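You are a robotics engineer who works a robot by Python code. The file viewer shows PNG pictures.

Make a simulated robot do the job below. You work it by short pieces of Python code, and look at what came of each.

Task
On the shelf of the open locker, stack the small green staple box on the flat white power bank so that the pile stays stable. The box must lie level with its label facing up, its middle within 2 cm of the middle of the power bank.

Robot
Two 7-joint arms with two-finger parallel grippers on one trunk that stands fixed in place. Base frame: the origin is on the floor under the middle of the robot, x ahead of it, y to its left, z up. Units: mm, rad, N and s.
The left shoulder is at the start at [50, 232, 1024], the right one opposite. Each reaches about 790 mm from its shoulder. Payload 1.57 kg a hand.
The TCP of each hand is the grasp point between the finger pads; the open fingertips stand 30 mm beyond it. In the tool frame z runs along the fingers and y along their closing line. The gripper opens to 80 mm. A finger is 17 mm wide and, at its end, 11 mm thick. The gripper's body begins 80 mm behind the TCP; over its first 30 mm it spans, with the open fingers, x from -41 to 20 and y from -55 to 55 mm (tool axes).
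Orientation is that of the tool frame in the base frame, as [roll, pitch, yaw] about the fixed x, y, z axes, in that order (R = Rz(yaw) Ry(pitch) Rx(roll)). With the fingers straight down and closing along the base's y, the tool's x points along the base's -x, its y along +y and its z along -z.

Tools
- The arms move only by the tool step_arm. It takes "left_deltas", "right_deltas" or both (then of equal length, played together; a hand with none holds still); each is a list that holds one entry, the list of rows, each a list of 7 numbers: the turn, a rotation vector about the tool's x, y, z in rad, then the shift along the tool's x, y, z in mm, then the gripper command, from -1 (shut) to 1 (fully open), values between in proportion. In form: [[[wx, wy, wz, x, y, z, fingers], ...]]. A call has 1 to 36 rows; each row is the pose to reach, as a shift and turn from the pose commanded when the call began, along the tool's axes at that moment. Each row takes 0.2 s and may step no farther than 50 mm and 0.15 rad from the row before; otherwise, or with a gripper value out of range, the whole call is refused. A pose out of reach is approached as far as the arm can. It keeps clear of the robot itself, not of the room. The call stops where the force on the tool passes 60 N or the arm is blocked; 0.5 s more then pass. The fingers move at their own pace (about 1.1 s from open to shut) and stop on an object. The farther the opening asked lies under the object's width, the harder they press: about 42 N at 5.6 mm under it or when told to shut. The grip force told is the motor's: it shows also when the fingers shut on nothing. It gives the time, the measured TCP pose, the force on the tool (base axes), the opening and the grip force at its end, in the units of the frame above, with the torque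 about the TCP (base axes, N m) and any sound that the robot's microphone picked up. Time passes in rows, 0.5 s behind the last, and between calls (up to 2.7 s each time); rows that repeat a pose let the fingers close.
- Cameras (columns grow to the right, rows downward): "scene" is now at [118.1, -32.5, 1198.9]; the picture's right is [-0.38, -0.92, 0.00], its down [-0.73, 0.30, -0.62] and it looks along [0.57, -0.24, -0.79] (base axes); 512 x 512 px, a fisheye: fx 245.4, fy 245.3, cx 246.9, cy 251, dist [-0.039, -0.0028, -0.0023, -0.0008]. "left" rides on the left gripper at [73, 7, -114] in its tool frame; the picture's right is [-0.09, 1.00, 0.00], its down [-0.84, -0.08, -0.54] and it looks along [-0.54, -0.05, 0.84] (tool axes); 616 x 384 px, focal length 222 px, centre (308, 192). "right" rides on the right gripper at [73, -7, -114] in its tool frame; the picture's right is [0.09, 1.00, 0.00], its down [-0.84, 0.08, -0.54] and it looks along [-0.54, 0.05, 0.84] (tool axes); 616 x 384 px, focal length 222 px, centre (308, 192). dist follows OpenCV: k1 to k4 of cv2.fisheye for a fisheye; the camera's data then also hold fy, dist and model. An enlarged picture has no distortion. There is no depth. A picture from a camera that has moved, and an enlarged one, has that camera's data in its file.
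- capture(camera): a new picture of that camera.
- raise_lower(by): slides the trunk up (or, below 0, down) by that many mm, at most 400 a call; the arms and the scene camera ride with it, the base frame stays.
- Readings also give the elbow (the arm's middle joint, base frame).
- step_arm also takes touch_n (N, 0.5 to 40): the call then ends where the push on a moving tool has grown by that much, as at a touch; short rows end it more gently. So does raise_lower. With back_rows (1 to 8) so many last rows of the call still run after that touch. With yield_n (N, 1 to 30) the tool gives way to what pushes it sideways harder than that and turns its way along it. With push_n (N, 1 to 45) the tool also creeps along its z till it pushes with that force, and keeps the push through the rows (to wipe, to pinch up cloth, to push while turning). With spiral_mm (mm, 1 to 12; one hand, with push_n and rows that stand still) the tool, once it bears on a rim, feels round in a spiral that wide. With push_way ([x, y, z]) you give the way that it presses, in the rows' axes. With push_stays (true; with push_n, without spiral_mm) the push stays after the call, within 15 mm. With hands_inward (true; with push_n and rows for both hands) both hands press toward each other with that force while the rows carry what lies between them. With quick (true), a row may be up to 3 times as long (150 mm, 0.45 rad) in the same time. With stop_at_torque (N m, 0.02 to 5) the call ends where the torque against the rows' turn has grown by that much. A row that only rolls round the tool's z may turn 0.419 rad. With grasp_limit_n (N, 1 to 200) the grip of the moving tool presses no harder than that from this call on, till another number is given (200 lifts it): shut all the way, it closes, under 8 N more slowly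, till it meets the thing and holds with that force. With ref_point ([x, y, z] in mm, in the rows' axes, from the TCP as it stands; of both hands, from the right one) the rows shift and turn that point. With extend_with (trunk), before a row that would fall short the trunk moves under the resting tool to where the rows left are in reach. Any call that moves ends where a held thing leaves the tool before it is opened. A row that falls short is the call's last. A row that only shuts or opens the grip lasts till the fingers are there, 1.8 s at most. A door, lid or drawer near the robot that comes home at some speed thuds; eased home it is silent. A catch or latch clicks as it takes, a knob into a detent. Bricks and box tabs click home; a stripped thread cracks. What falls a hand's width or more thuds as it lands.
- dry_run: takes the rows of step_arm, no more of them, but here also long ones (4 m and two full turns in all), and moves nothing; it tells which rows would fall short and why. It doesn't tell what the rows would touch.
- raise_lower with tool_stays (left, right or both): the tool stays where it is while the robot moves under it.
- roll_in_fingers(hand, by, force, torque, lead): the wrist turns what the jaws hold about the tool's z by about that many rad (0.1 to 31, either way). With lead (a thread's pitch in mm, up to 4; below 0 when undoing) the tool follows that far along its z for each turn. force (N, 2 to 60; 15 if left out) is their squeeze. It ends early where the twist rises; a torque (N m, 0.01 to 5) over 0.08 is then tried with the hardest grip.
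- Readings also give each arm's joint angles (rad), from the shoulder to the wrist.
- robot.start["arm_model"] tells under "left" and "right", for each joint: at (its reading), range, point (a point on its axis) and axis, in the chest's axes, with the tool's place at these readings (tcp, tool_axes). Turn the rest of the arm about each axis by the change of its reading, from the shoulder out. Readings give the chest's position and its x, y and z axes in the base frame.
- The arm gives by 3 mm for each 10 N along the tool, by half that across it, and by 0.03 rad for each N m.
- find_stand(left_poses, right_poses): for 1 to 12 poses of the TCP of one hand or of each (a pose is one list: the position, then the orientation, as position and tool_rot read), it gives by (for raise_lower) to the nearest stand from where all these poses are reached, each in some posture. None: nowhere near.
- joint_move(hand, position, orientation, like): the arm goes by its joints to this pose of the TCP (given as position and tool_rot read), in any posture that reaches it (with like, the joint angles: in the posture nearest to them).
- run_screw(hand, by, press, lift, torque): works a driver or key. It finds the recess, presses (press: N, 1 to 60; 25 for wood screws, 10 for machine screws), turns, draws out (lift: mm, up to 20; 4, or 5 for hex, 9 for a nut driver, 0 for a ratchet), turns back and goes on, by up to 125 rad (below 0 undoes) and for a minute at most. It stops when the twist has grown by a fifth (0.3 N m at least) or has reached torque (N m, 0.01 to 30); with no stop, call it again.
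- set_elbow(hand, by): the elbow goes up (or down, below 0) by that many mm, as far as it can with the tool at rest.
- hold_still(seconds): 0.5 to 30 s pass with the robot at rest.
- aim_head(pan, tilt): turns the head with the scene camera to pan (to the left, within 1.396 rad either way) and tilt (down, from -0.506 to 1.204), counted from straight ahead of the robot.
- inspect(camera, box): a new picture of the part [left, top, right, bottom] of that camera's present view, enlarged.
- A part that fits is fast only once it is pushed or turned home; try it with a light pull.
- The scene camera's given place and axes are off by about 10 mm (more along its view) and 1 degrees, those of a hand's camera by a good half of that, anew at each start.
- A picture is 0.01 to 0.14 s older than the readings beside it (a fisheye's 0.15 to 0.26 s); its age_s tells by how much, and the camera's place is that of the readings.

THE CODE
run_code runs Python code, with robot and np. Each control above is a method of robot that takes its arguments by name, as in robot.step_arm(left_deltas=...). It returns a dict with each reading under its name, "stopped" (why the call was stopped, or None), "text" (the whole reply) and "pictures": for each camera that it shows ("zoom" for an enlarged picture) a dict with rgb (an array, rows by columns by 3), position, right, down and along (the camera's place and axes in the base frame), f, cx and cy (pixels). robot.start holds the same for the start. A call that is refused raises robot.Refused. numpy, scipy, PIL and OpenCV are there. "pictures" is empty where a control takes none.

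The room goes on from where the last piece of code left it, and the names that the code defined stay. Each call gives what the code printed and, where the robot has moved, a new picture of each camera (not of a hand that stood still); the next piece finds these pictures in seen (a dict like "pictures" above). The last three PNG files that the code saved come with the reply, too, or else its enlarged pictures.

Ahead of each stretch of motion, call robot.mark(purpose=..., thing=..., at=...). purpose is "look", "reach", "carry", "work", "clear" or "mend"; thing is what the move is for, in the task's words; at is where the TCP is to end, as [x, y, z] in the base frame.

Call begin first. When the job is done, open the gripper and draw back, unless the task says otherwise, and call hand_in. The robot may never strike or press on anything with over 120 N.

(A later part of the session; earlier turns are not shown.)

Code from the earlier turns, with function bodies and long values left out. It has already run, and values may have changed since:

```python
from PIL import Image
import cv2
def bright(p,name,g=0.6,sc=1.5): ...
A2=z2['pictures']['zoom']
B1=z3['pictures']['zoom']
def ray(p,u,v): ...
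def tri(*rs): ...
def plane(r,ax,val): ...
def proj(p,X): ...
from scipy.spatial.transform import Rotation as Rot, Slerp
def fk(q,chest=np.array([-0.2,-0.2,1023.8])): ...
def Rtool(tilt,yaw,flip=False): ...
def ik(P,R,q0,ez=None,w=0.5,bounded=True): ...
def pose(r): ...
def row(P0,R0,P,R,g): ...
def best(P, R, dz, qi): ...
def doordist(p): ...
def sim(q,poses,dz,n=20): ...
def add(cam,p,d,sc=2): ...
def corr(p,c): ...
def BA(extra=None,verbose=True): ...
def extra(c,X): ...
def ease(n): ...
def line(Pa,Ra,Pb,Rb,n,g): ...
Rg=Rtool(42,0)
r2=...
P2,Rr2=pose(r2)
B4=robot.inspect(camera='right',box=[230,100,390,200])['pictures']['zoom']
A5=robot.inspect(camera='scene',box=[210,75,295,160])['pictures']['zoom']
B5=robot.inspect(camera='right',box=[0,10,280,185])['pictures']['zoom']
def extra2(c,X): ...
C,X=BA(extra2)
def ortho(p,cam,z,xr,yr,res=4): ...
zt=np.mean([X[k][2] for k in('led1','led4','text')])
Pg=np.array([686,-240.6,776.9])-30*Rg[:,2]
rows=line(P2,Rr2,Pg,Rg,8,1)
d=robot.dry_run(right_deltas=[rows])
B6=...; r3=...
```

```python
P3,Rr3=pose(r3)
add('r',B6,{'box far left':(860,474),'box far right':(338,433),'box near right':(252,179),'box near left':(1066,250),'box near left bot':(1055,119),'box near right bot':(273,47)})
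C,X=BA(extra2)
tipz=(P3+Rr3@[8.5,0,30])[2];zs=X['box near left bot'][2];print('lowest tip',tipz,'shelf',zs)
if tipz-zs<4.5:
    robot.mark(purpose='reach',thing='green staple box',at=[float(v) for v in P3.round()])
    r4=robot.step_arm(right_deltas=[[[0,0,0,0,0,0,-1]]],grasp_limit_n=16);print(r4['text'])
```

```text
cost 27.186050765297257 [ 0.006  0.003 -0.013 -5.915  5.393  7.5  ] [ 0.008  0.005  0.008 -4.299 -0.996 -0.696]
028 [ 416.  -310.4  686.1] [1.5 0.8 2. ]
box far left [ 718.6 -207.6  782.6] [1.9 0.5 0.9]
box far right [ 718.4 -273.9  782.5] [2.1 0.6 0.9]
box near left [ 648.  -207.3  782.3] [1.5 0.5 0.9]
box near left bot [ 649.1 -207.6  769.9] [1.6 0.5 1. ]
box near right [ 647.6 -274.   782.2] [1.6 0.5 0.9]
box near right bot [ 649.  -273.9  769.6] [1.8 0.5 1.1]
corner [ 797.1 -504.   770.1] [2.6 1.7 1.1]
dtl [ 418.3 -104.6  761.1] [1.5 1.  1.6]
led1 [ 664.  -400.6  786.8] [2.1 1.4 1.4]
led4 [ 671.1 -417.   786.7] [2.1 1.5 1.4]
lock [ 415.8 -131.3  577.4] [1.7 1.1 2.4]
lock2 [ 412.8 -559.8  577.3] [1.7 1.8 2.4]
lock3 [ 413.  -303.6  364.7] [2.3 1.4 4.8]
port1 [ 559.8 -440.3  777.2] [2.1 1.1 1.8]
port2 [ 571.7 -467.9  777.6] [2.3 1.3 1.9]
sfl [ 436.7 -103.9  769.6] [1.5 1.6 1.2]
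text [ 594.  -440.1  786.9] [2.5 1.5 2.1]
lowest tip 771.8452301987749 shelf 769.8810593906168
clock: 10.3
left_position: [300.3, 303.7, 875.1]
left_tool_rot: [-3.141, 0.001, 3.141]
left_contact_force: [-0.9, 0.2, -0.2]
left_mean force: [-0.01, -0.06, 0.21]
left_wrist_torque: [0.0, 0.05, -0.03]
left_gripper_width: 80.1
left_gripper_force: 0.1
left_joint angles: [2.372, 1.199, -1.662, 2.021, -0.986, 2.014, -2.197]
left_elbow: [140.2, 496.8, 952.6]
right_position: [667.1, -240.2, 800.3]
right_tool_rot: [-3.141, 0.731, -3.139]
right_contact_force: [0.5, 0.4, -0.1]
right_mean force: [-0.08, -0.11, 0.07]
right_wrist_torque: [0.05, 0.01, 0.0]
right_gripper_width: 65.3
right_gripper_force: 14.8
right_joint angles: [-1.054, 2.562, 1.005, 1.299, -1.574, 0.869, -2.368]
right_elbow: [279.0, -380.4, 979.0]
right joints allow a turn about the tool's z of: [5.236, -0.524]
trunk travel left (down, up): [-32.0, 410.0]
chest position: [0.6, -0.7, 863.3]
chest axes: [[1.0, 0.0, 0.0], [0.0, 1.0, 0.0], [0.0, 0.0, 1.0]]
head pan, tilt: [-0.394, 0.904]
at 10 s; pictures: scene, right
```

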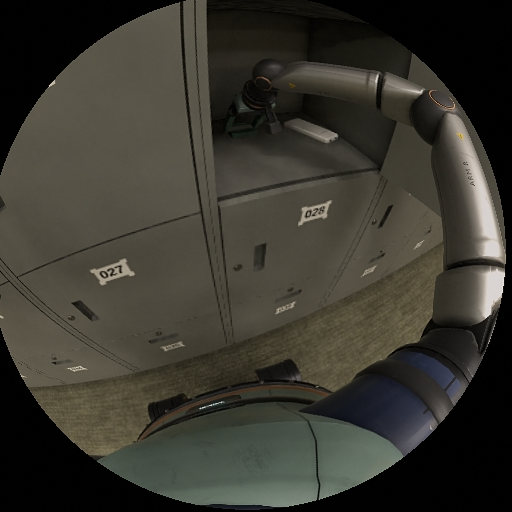

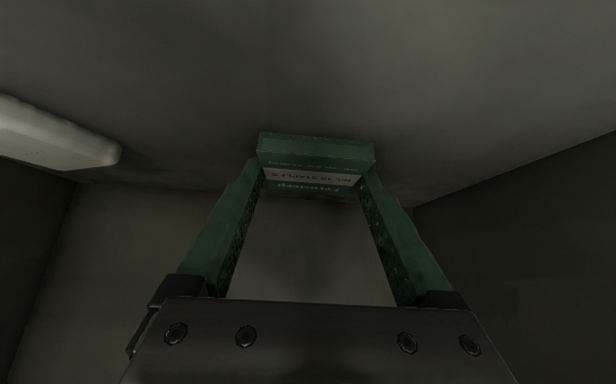

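```python
P4,Rr4=pose(r4)
B7=robot.inspect(camera='right',box=[220,125,400,237])['pictures']['zoom']
boxc=np.array([683.2,-240.5,769.8]);off=Rr4.T@(boxc-P4)
bank=np.array([629,-424.6,786.7])
Rb=Rot.from_euler('z',-12,degrees=True).as_matrix()@Rr4
Pb=bank-Rb@off
cp=[P4,P4+[-12,0,50],Pb+[5,25,42],Pb+[0,0,12]]
sl=Slerp([0,1],Rot.from_matrix([Rr4,Rb]));rows=[]
for t in ease(13):
    P=(1-t)**3*cp[0]+3*t*(1-t)**2*cp[1]+3*t*t*(1-t)*cp[2]+t**3*cp[3]
    rows.append(row(P4,Rr4,P,sl(min(1,3*t*t-2*t**3)).as_matrix(),-1))
d=robot.dry_run(right_deltas=[rows]);print(Pb,d['text'])
if 'every row' in d['text']:
    robot.mark(purpose='carry',thing='green staple box',at=[float(v) for v in Pb.round()])
    r5=robot.step_arm(right_deltas=[rows]);print(r5['text'])
    B8=robot.inspect(camera='right',box=[220,125,400,237])['pictures']['zoom']
    A7=robot.inspect(camera='scene',box=[270,75,355,160])['pictures']['zoom']
    bright(B7,'a.png',sc=2);bright(B8,'b.png',sc=2);bright(A7,'c.png',sc=2)
```

```text
[ 613.314 -420.959  817.2  ] every row is in reach
clock: 13.4
left_position: [300.3, 303.7, 875.0]
left_tool_rot: [-3.141, 0.001, 3.141]
left_contact_force: [-0.7, -0.8, 0.7]
left_wrist_torque: [0.0, -0.03, -0.01]
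left_gripper_width: 80.1
left_gripper_force: 0.1
left_joint angles: [2.372, 1.199, -1.662, 2.023, -0.986, 2.012, -2.197]
left_elbow: [137.7, 496.9, 956.0]
right_position: [613.0, -422.5, 827.6]
right_tool_rot: [3.141, 0.729, 2.935]
right_contact_force: [0.4, 0.5, 0.1]
right_wrist_torque: [-0.02, -0.01, 0.01]
right_gripper_width: 65.3
right_gripper_force: 15.6
right_joint angles: [-0.88, 2.185, 0.929, 1.391, -1.604, 0.972, -2.496]
right_elbow: [196.7, -461.2, 967.2]
right joints allow a turn about the tool's z of: [5.411, -0.524]
trunk travel left (down, up): [-32.0, 410.0]
chest position: [-0.7, -0.3, 863.3]
chest axes: [[1.0, 0.0, 0.0], [0.0, 1.0, 0.0], [0.0, 0.0, 1.0]]
head pan, tilt: [-0.394, 0.904]
at 13 s; pictures: scene, right, a.png, b.png, c.png
```

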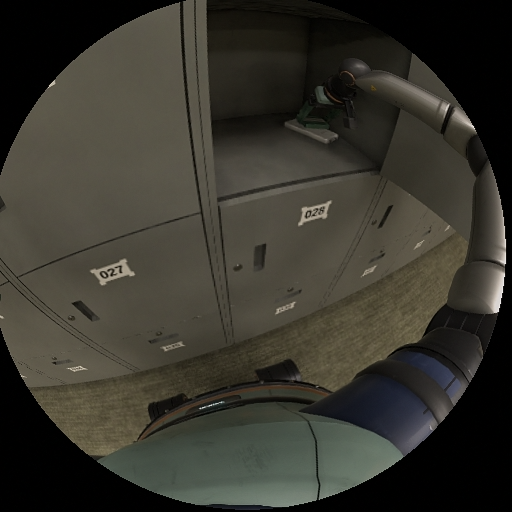

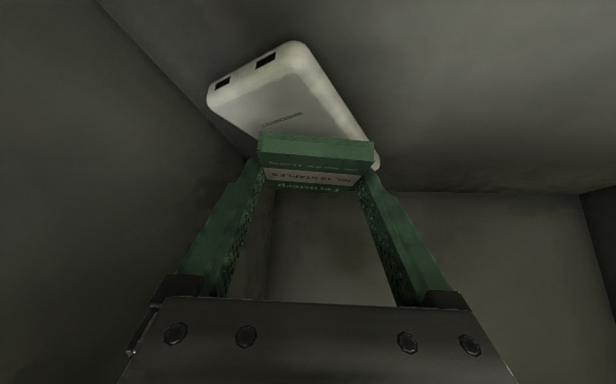

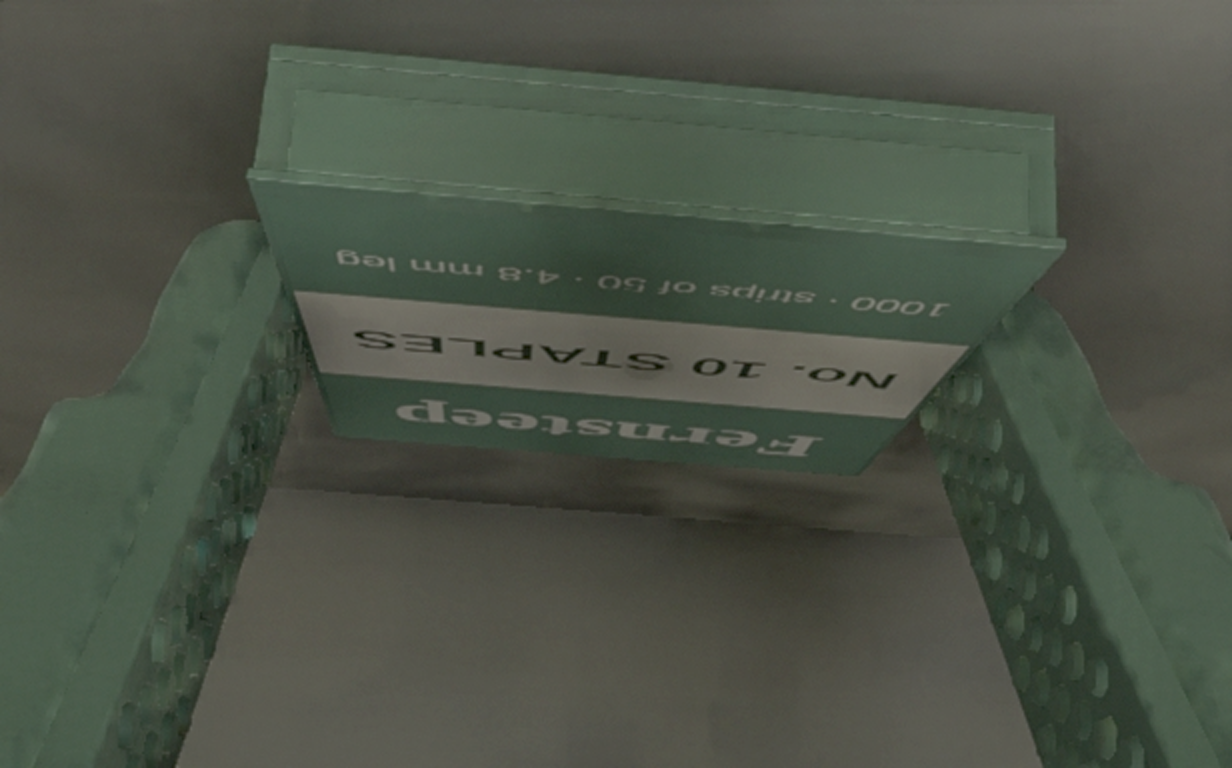

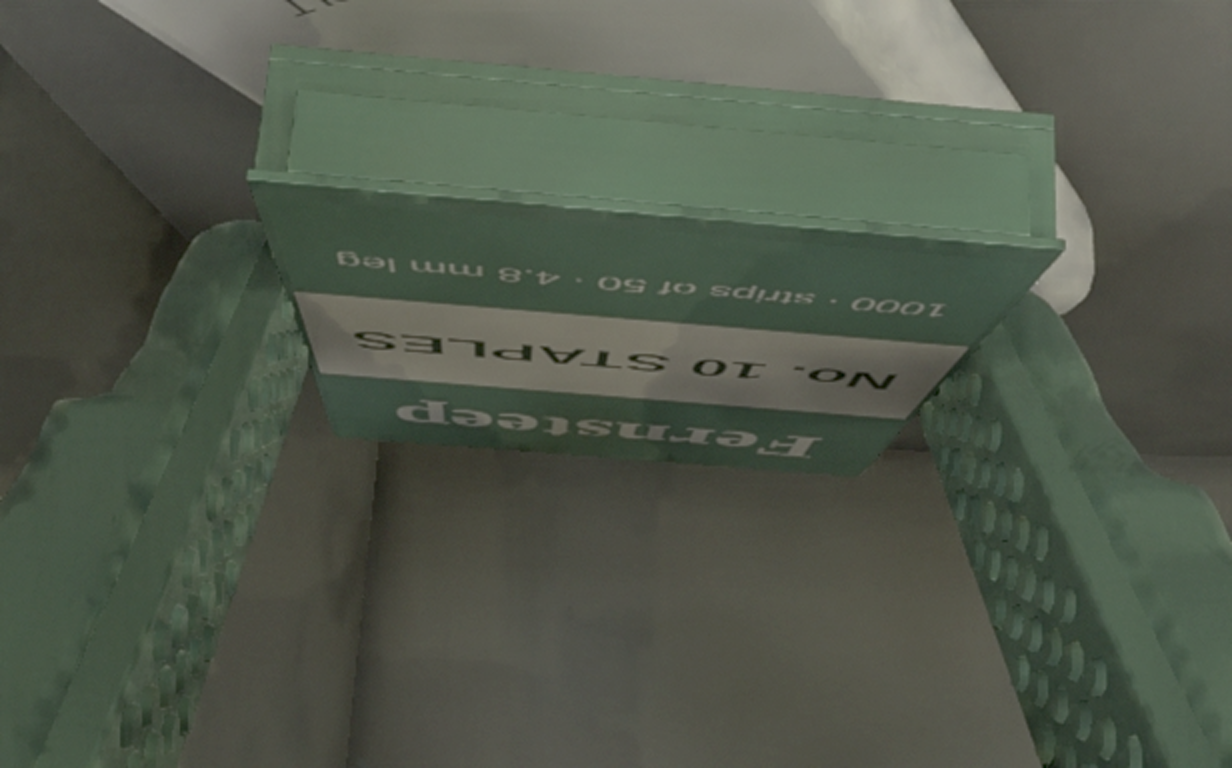

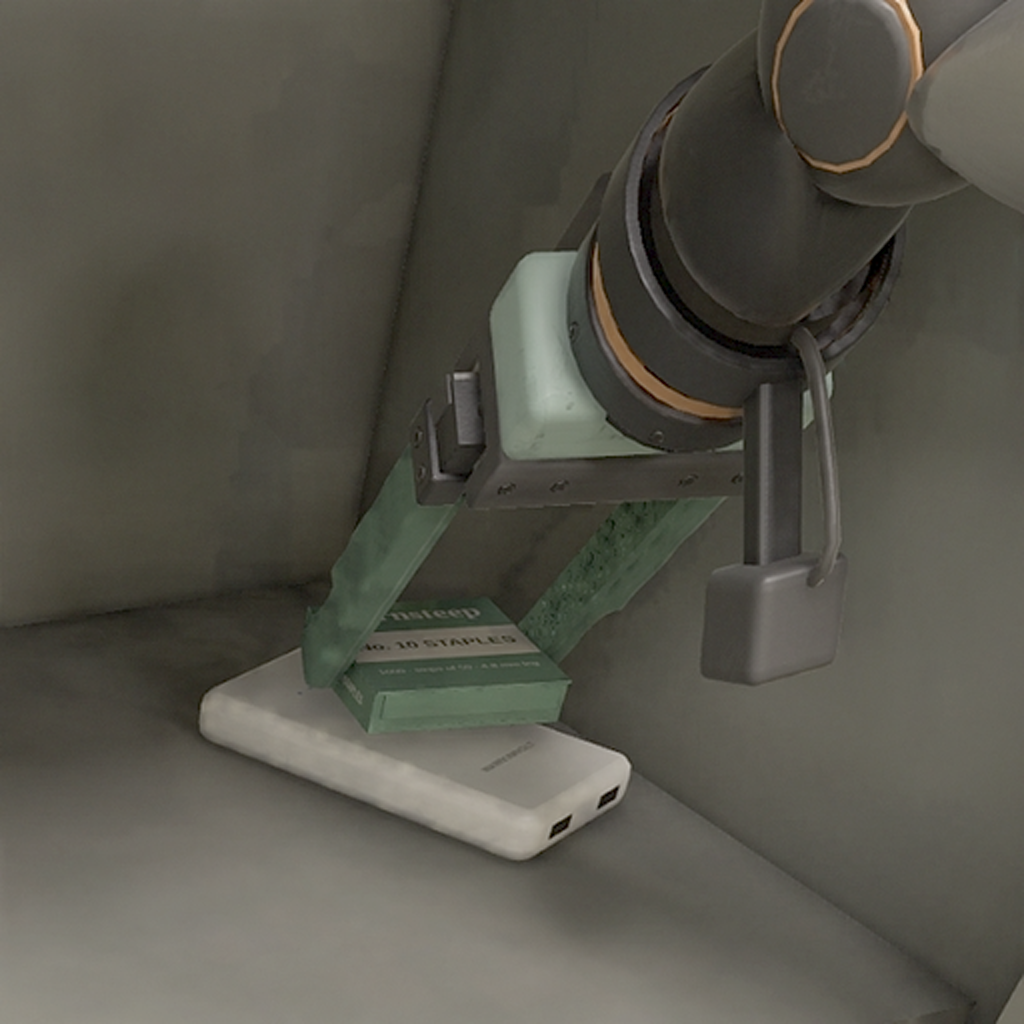

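```python
P5,Rr5=pose(r5);R5=seen['right']
for k,uv in {'port1':(265.5,61),'port2':(222.5,84),'text':(281,121)}.items():
    print(k,plane(ray(corr(R5,C['r']),*uv),2,X[k][2])-X[k])
print(P5+Rr5@off-bank)
```

```text
port1 [ 2.144 -0.875  0.   ]
port2 [ 2.485 -1.69   0.   ]
text [ 2.505 -1.528  0.   ]
[-0.365 -1.486 10.368]
at 13 s; pictures: none, as the robot has not moved
```

```python
rows=[row(P5,Rr5,P5+[dx,0,-dz],Rr5,-1) for dx,dz in [(1,2.5),(2,5.2),(2.4,7.5),(2.4,9),(2.4,10),(2.4,10.8),(2.4,11.5),(2.4,12.2),(2.4,12.9),(2.4,13.6)]]
robot.mark(purpose='carry',thing='green staple box',at=[615,-422,817])
r6=robot.step_arm(right_deltas=[rows],touch_n=2.5);print(r6['text'])
A8=robot.inspect(camera='scene',box=[270,75,355,160])['pictures']['zoom'];bright(A8,'a.png',sc=2)
```

```text
clock: 15.7
left_position: [300.3, 303.8, 875.1]
left_tool_rot: [-3.141, 0.001, 3.141]
left_contact_force: [0.4, -0.6, -0.9]
left_wrist_torque: [0.0, -0.02, -0.01]
left_gripper_width: 80.1
left_gripper_force: 0.0
left_joint angles: [2.372, 1.199, -1.662, 2.021, -0.986, 2.012, -2.197]
left_elbow: [137.7, 496.9, 956.0]
right_position: [615.2, -421.8, 815.9]
right_tool_rot: [-3.141, 0.732, 2.934]
right_contact_force: [0.3, -0.5, 1.8]
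right_wrist_torque: [-0.06, 0.05, 0.01]
right_gripper_width: 65.3
right_gripper_force: 15.4
right_joint angles: [-0.901, 2.187, 0.915, 1.395, -1.616, 0.941, -2.482]
right_elbow: [199.5, -461.6, 966.7]
right joints allow a turn about the tool's z of: [5.411, -0.524]
trunk travel left (down, up): [-32.0, 410.0]
chest position: [-0.8, -0.2, 863.4]
chest axes: [[1.0, 0.0, 0.0001], [0.0, 1.0, -0.0001], [-0.0001, 0.0001, 1.0]]
head pan, tilt: [-0.394, 0.904]
at 16 s; pictures: scene, right, a.png
```

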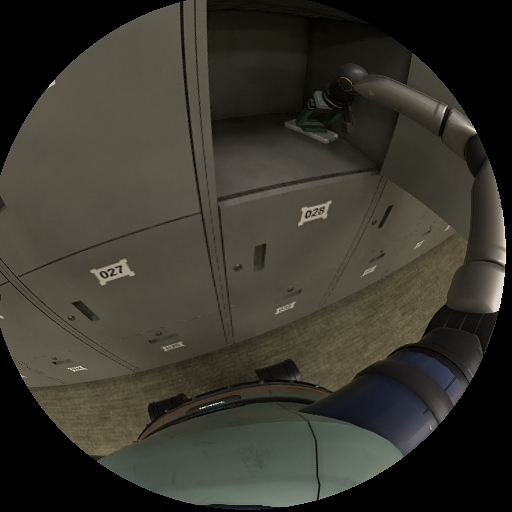

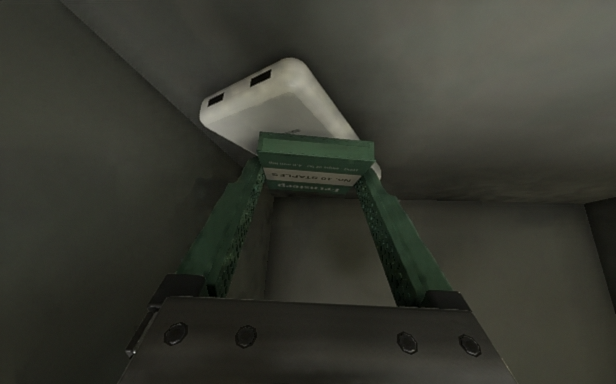

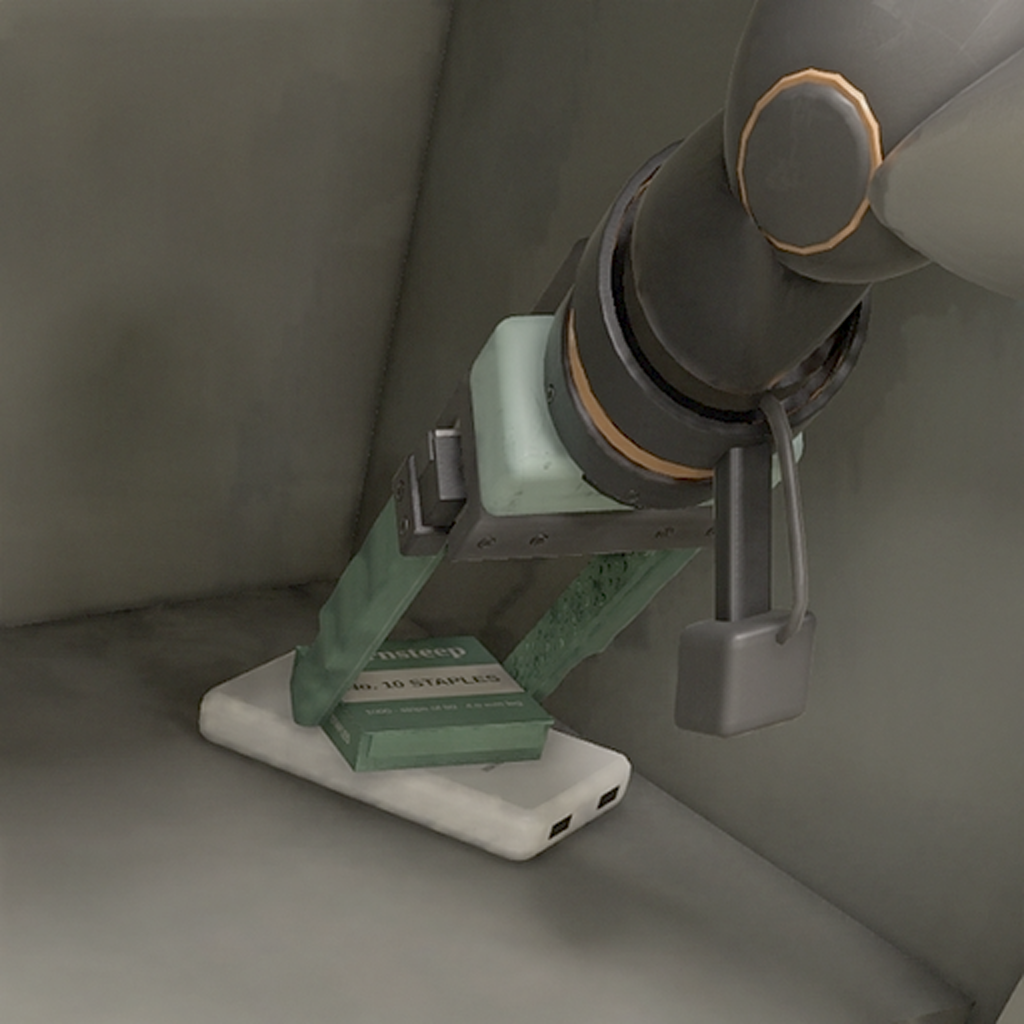

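```python
P6,Rr6=pose(r6)
Pe=np.array([385,-335,875.]);Re=Rtool(27,-12)
cp=[P6,P6-75*Rr6[:,2],Pe+[90,-25,0],Pe]
sl=Slerp([0,1],Rot.from_matrix([Rr6,Re]));rows=[[0,0,0,0,0,0,1]]
for t in ease(15):
    P=(1-t)**3*cp[0]+3*t*(1-t)**2*cp[1]+3*t*t*(1-t)*cp[2]+t**3*cp[3]
    rows.append(row(P6,Rr6,P,sl(min(1,t*t)).as_matrix(),1))
d=robot.dry_run(right_deltas=[rows]);print(d['text'])
if 'every row' in d['text']:
    robot.mark(purpose='clear',thing='green staple box',at=[385,-335,875])
    r7=robot.step_arm(right_deltas=[rows]);print(r7['text'])
    A9=robot.inspect(camera='scene',box=[270,85,355,170])['pictures']['zoom'];bright(A9,'a.png',sc=2)
    B9=robot.inspect(camera='right',box=[200,150,360,250])['pictures']['zoom'];bright(B9,'b.png',sc=2)
```

```text
every row is in reach
clock: 19.5
left_position: [300.3, 303.7, 875.1]
left_tool_rot: [-3.141, 0.001, 3.141]
left_contact_force: [0.3, -0.3, 0.1]
left_wrist_torque: [-0.01, 0.01, -0.01]
left_gripper_width: 80.1
left_gripper_force: 0.0
left_joint angles: [2.372, 1.199, -1.662, 2.021, -0.986, 2.014, -2.197]
left_elbow: [138.1, 499.2, 952.2]
right_position: [383.5, -336.3, 873.3]
right_tool_rot: [3.136, 0.472, 2.933]
right_contact_force: [0.5, -0.3, -1.8]
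right_wrist_torque: [0.0, 0.03, 0.02]
right_gripper_width: 79.7
right_gripper_force: 0.1
right_joint angles: [-0.375, 1.899, 0.988, 2.098, -1.386, 1.628, -2.168]
right_elbow: [100.8, -507.1, 960.7]
right joints allow a turn about the tool's z of: [5.236, -0.698]
trunk travel left (down, up): [-32.0, 410.0]
chest position: [-0.7, -0.3, 862.9]
chest axes: [[1.0, 0.0, 0.0], [0.0, 1.0, 0.0], [0.0, 0.0, 1.0]]
head pan, tilt: [-0.394, 0.904]
at 19 s; pictures: scene, right, a.png, b.png
```

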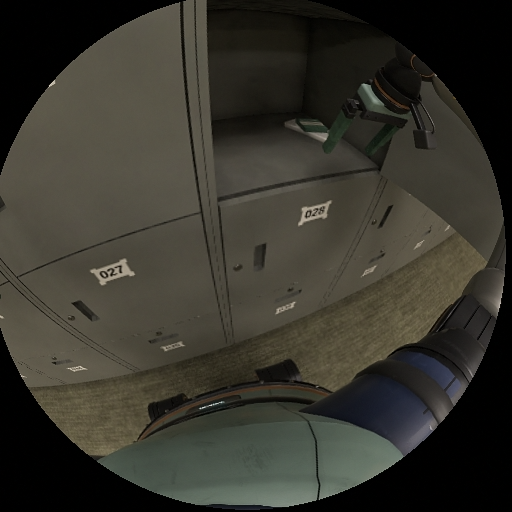

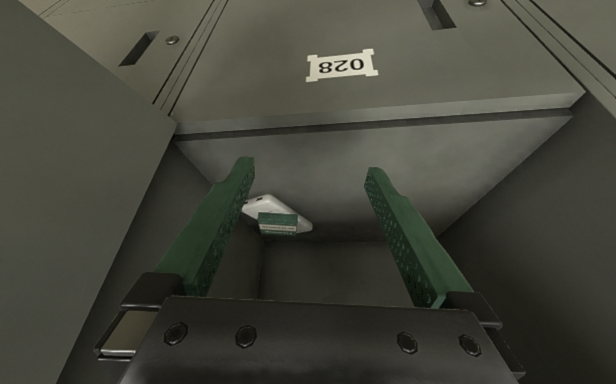

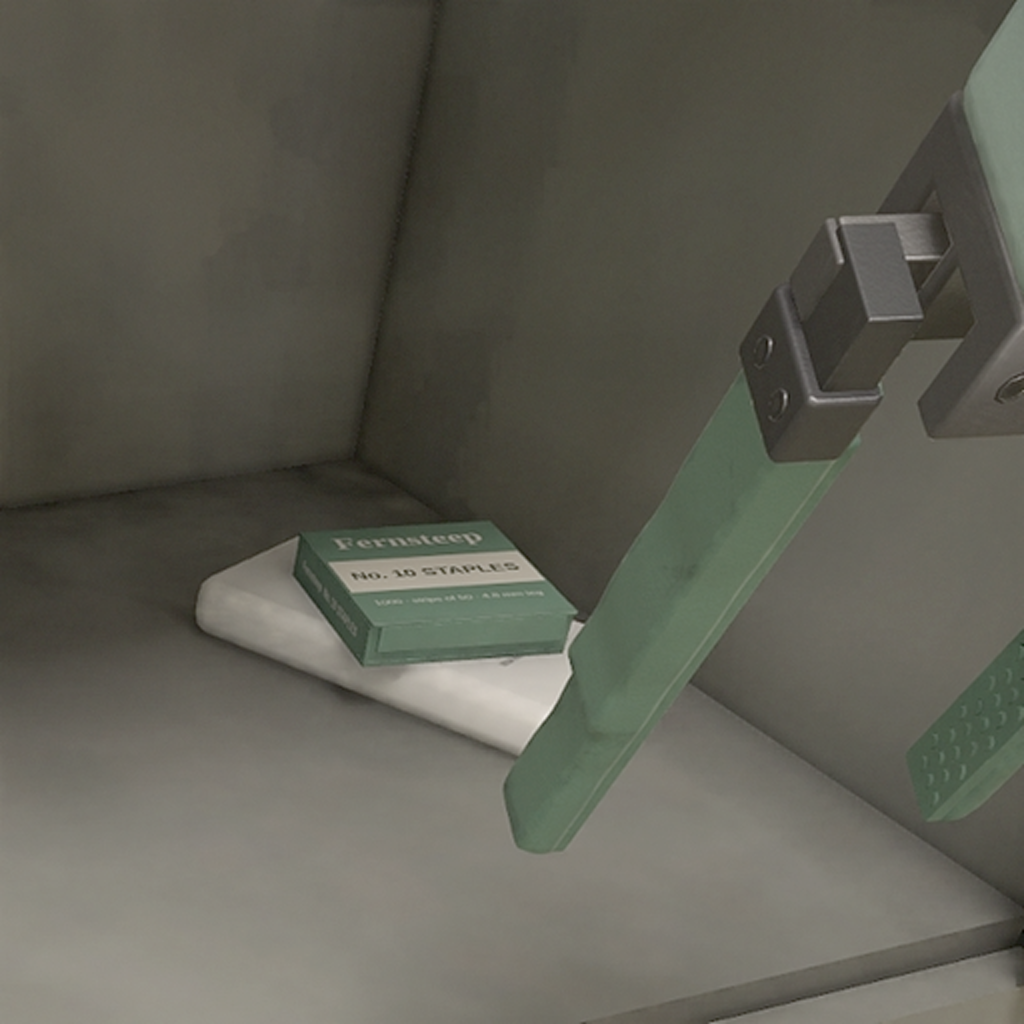

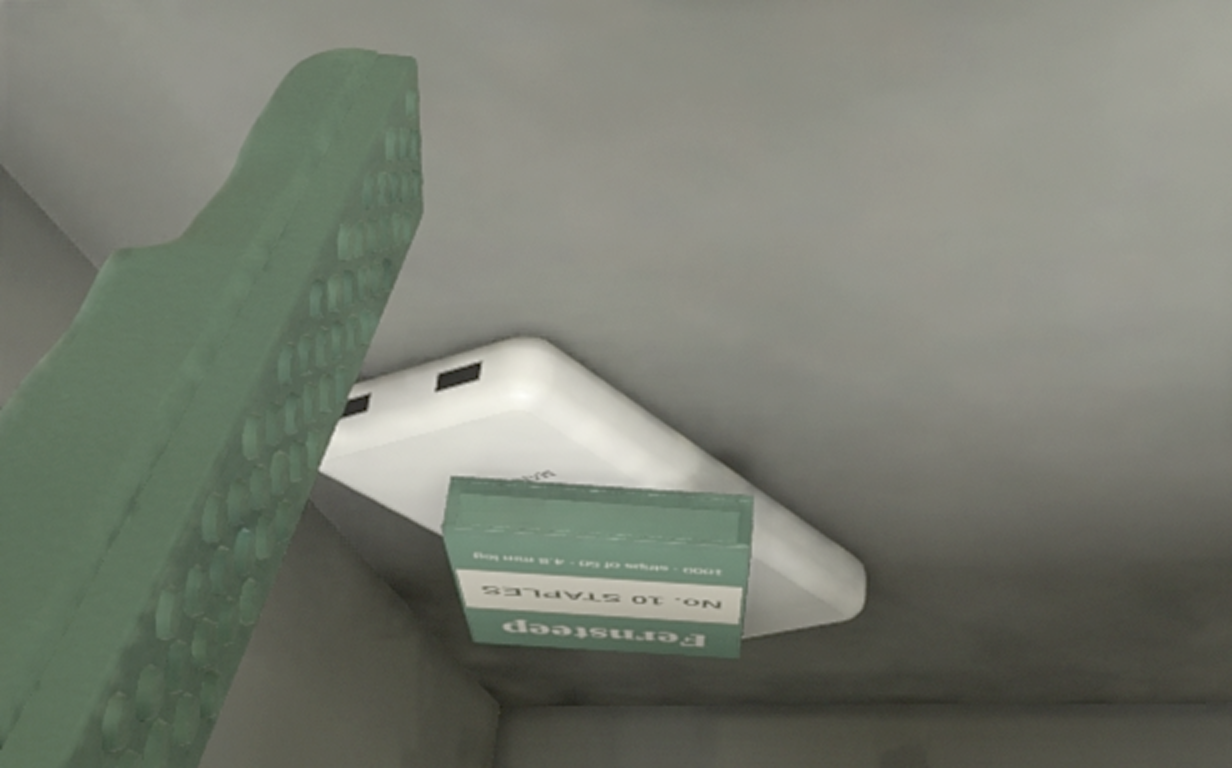

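```python
a=corr(A9,C['s']);b=corr(B9,C['r'])
cs=[((300,532),(740,657)),((490,521),(473,642)),((577,613),(443,530)),((370,624),(752,546))]
T=np.array([tri(ray(a,u[0]/2,u[1]/2),ray(b,v[0]/2,v[1]/2))[0] for u,v in cs]);print(T,T.mean(0)-bank)
print(np.mean([plane(ray(a,u[0]/2,u[1]/2),2,798.5) for u,v in cs],0)-bank,np.mean([plane(ray(b,v[0]/2,v[1]/2),2,798.5) for u,v in cs],0)-bank)
print('port',plane(ray(b,459/2,376/2),2,X['port1'][2])-X['port1'])
A10=robot.inspect(camera='scene',box=[190,5,400,230])['pictures']['zoom'];bright(A10,'a.png',sc=2)
```

```text
[[ 673.318 -401.227  796.918]
 [ 660.15  -466.806  796.602]
 [ 589.329 -451.004  797.009]
 [ 606.084 -386.96   795.807]] [ 3.22  -1.899  9.884]
[ 0.979  0.009 11.8  ] [-3.729 -0.013 11.8  ]
port [-2.417  0.246  0.   ]
at 19 s; pictures: a.png
```

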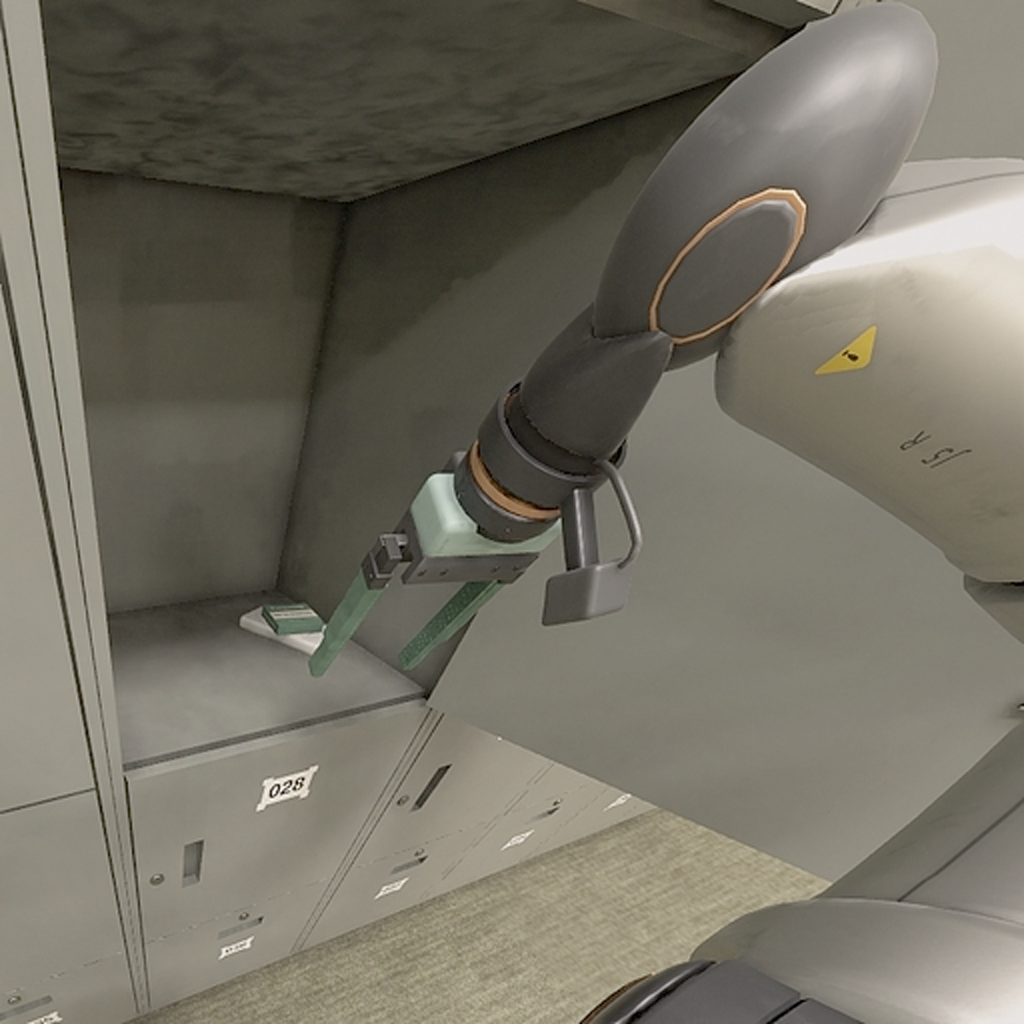

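Request:
hand_in()

```text
Handed in.
```

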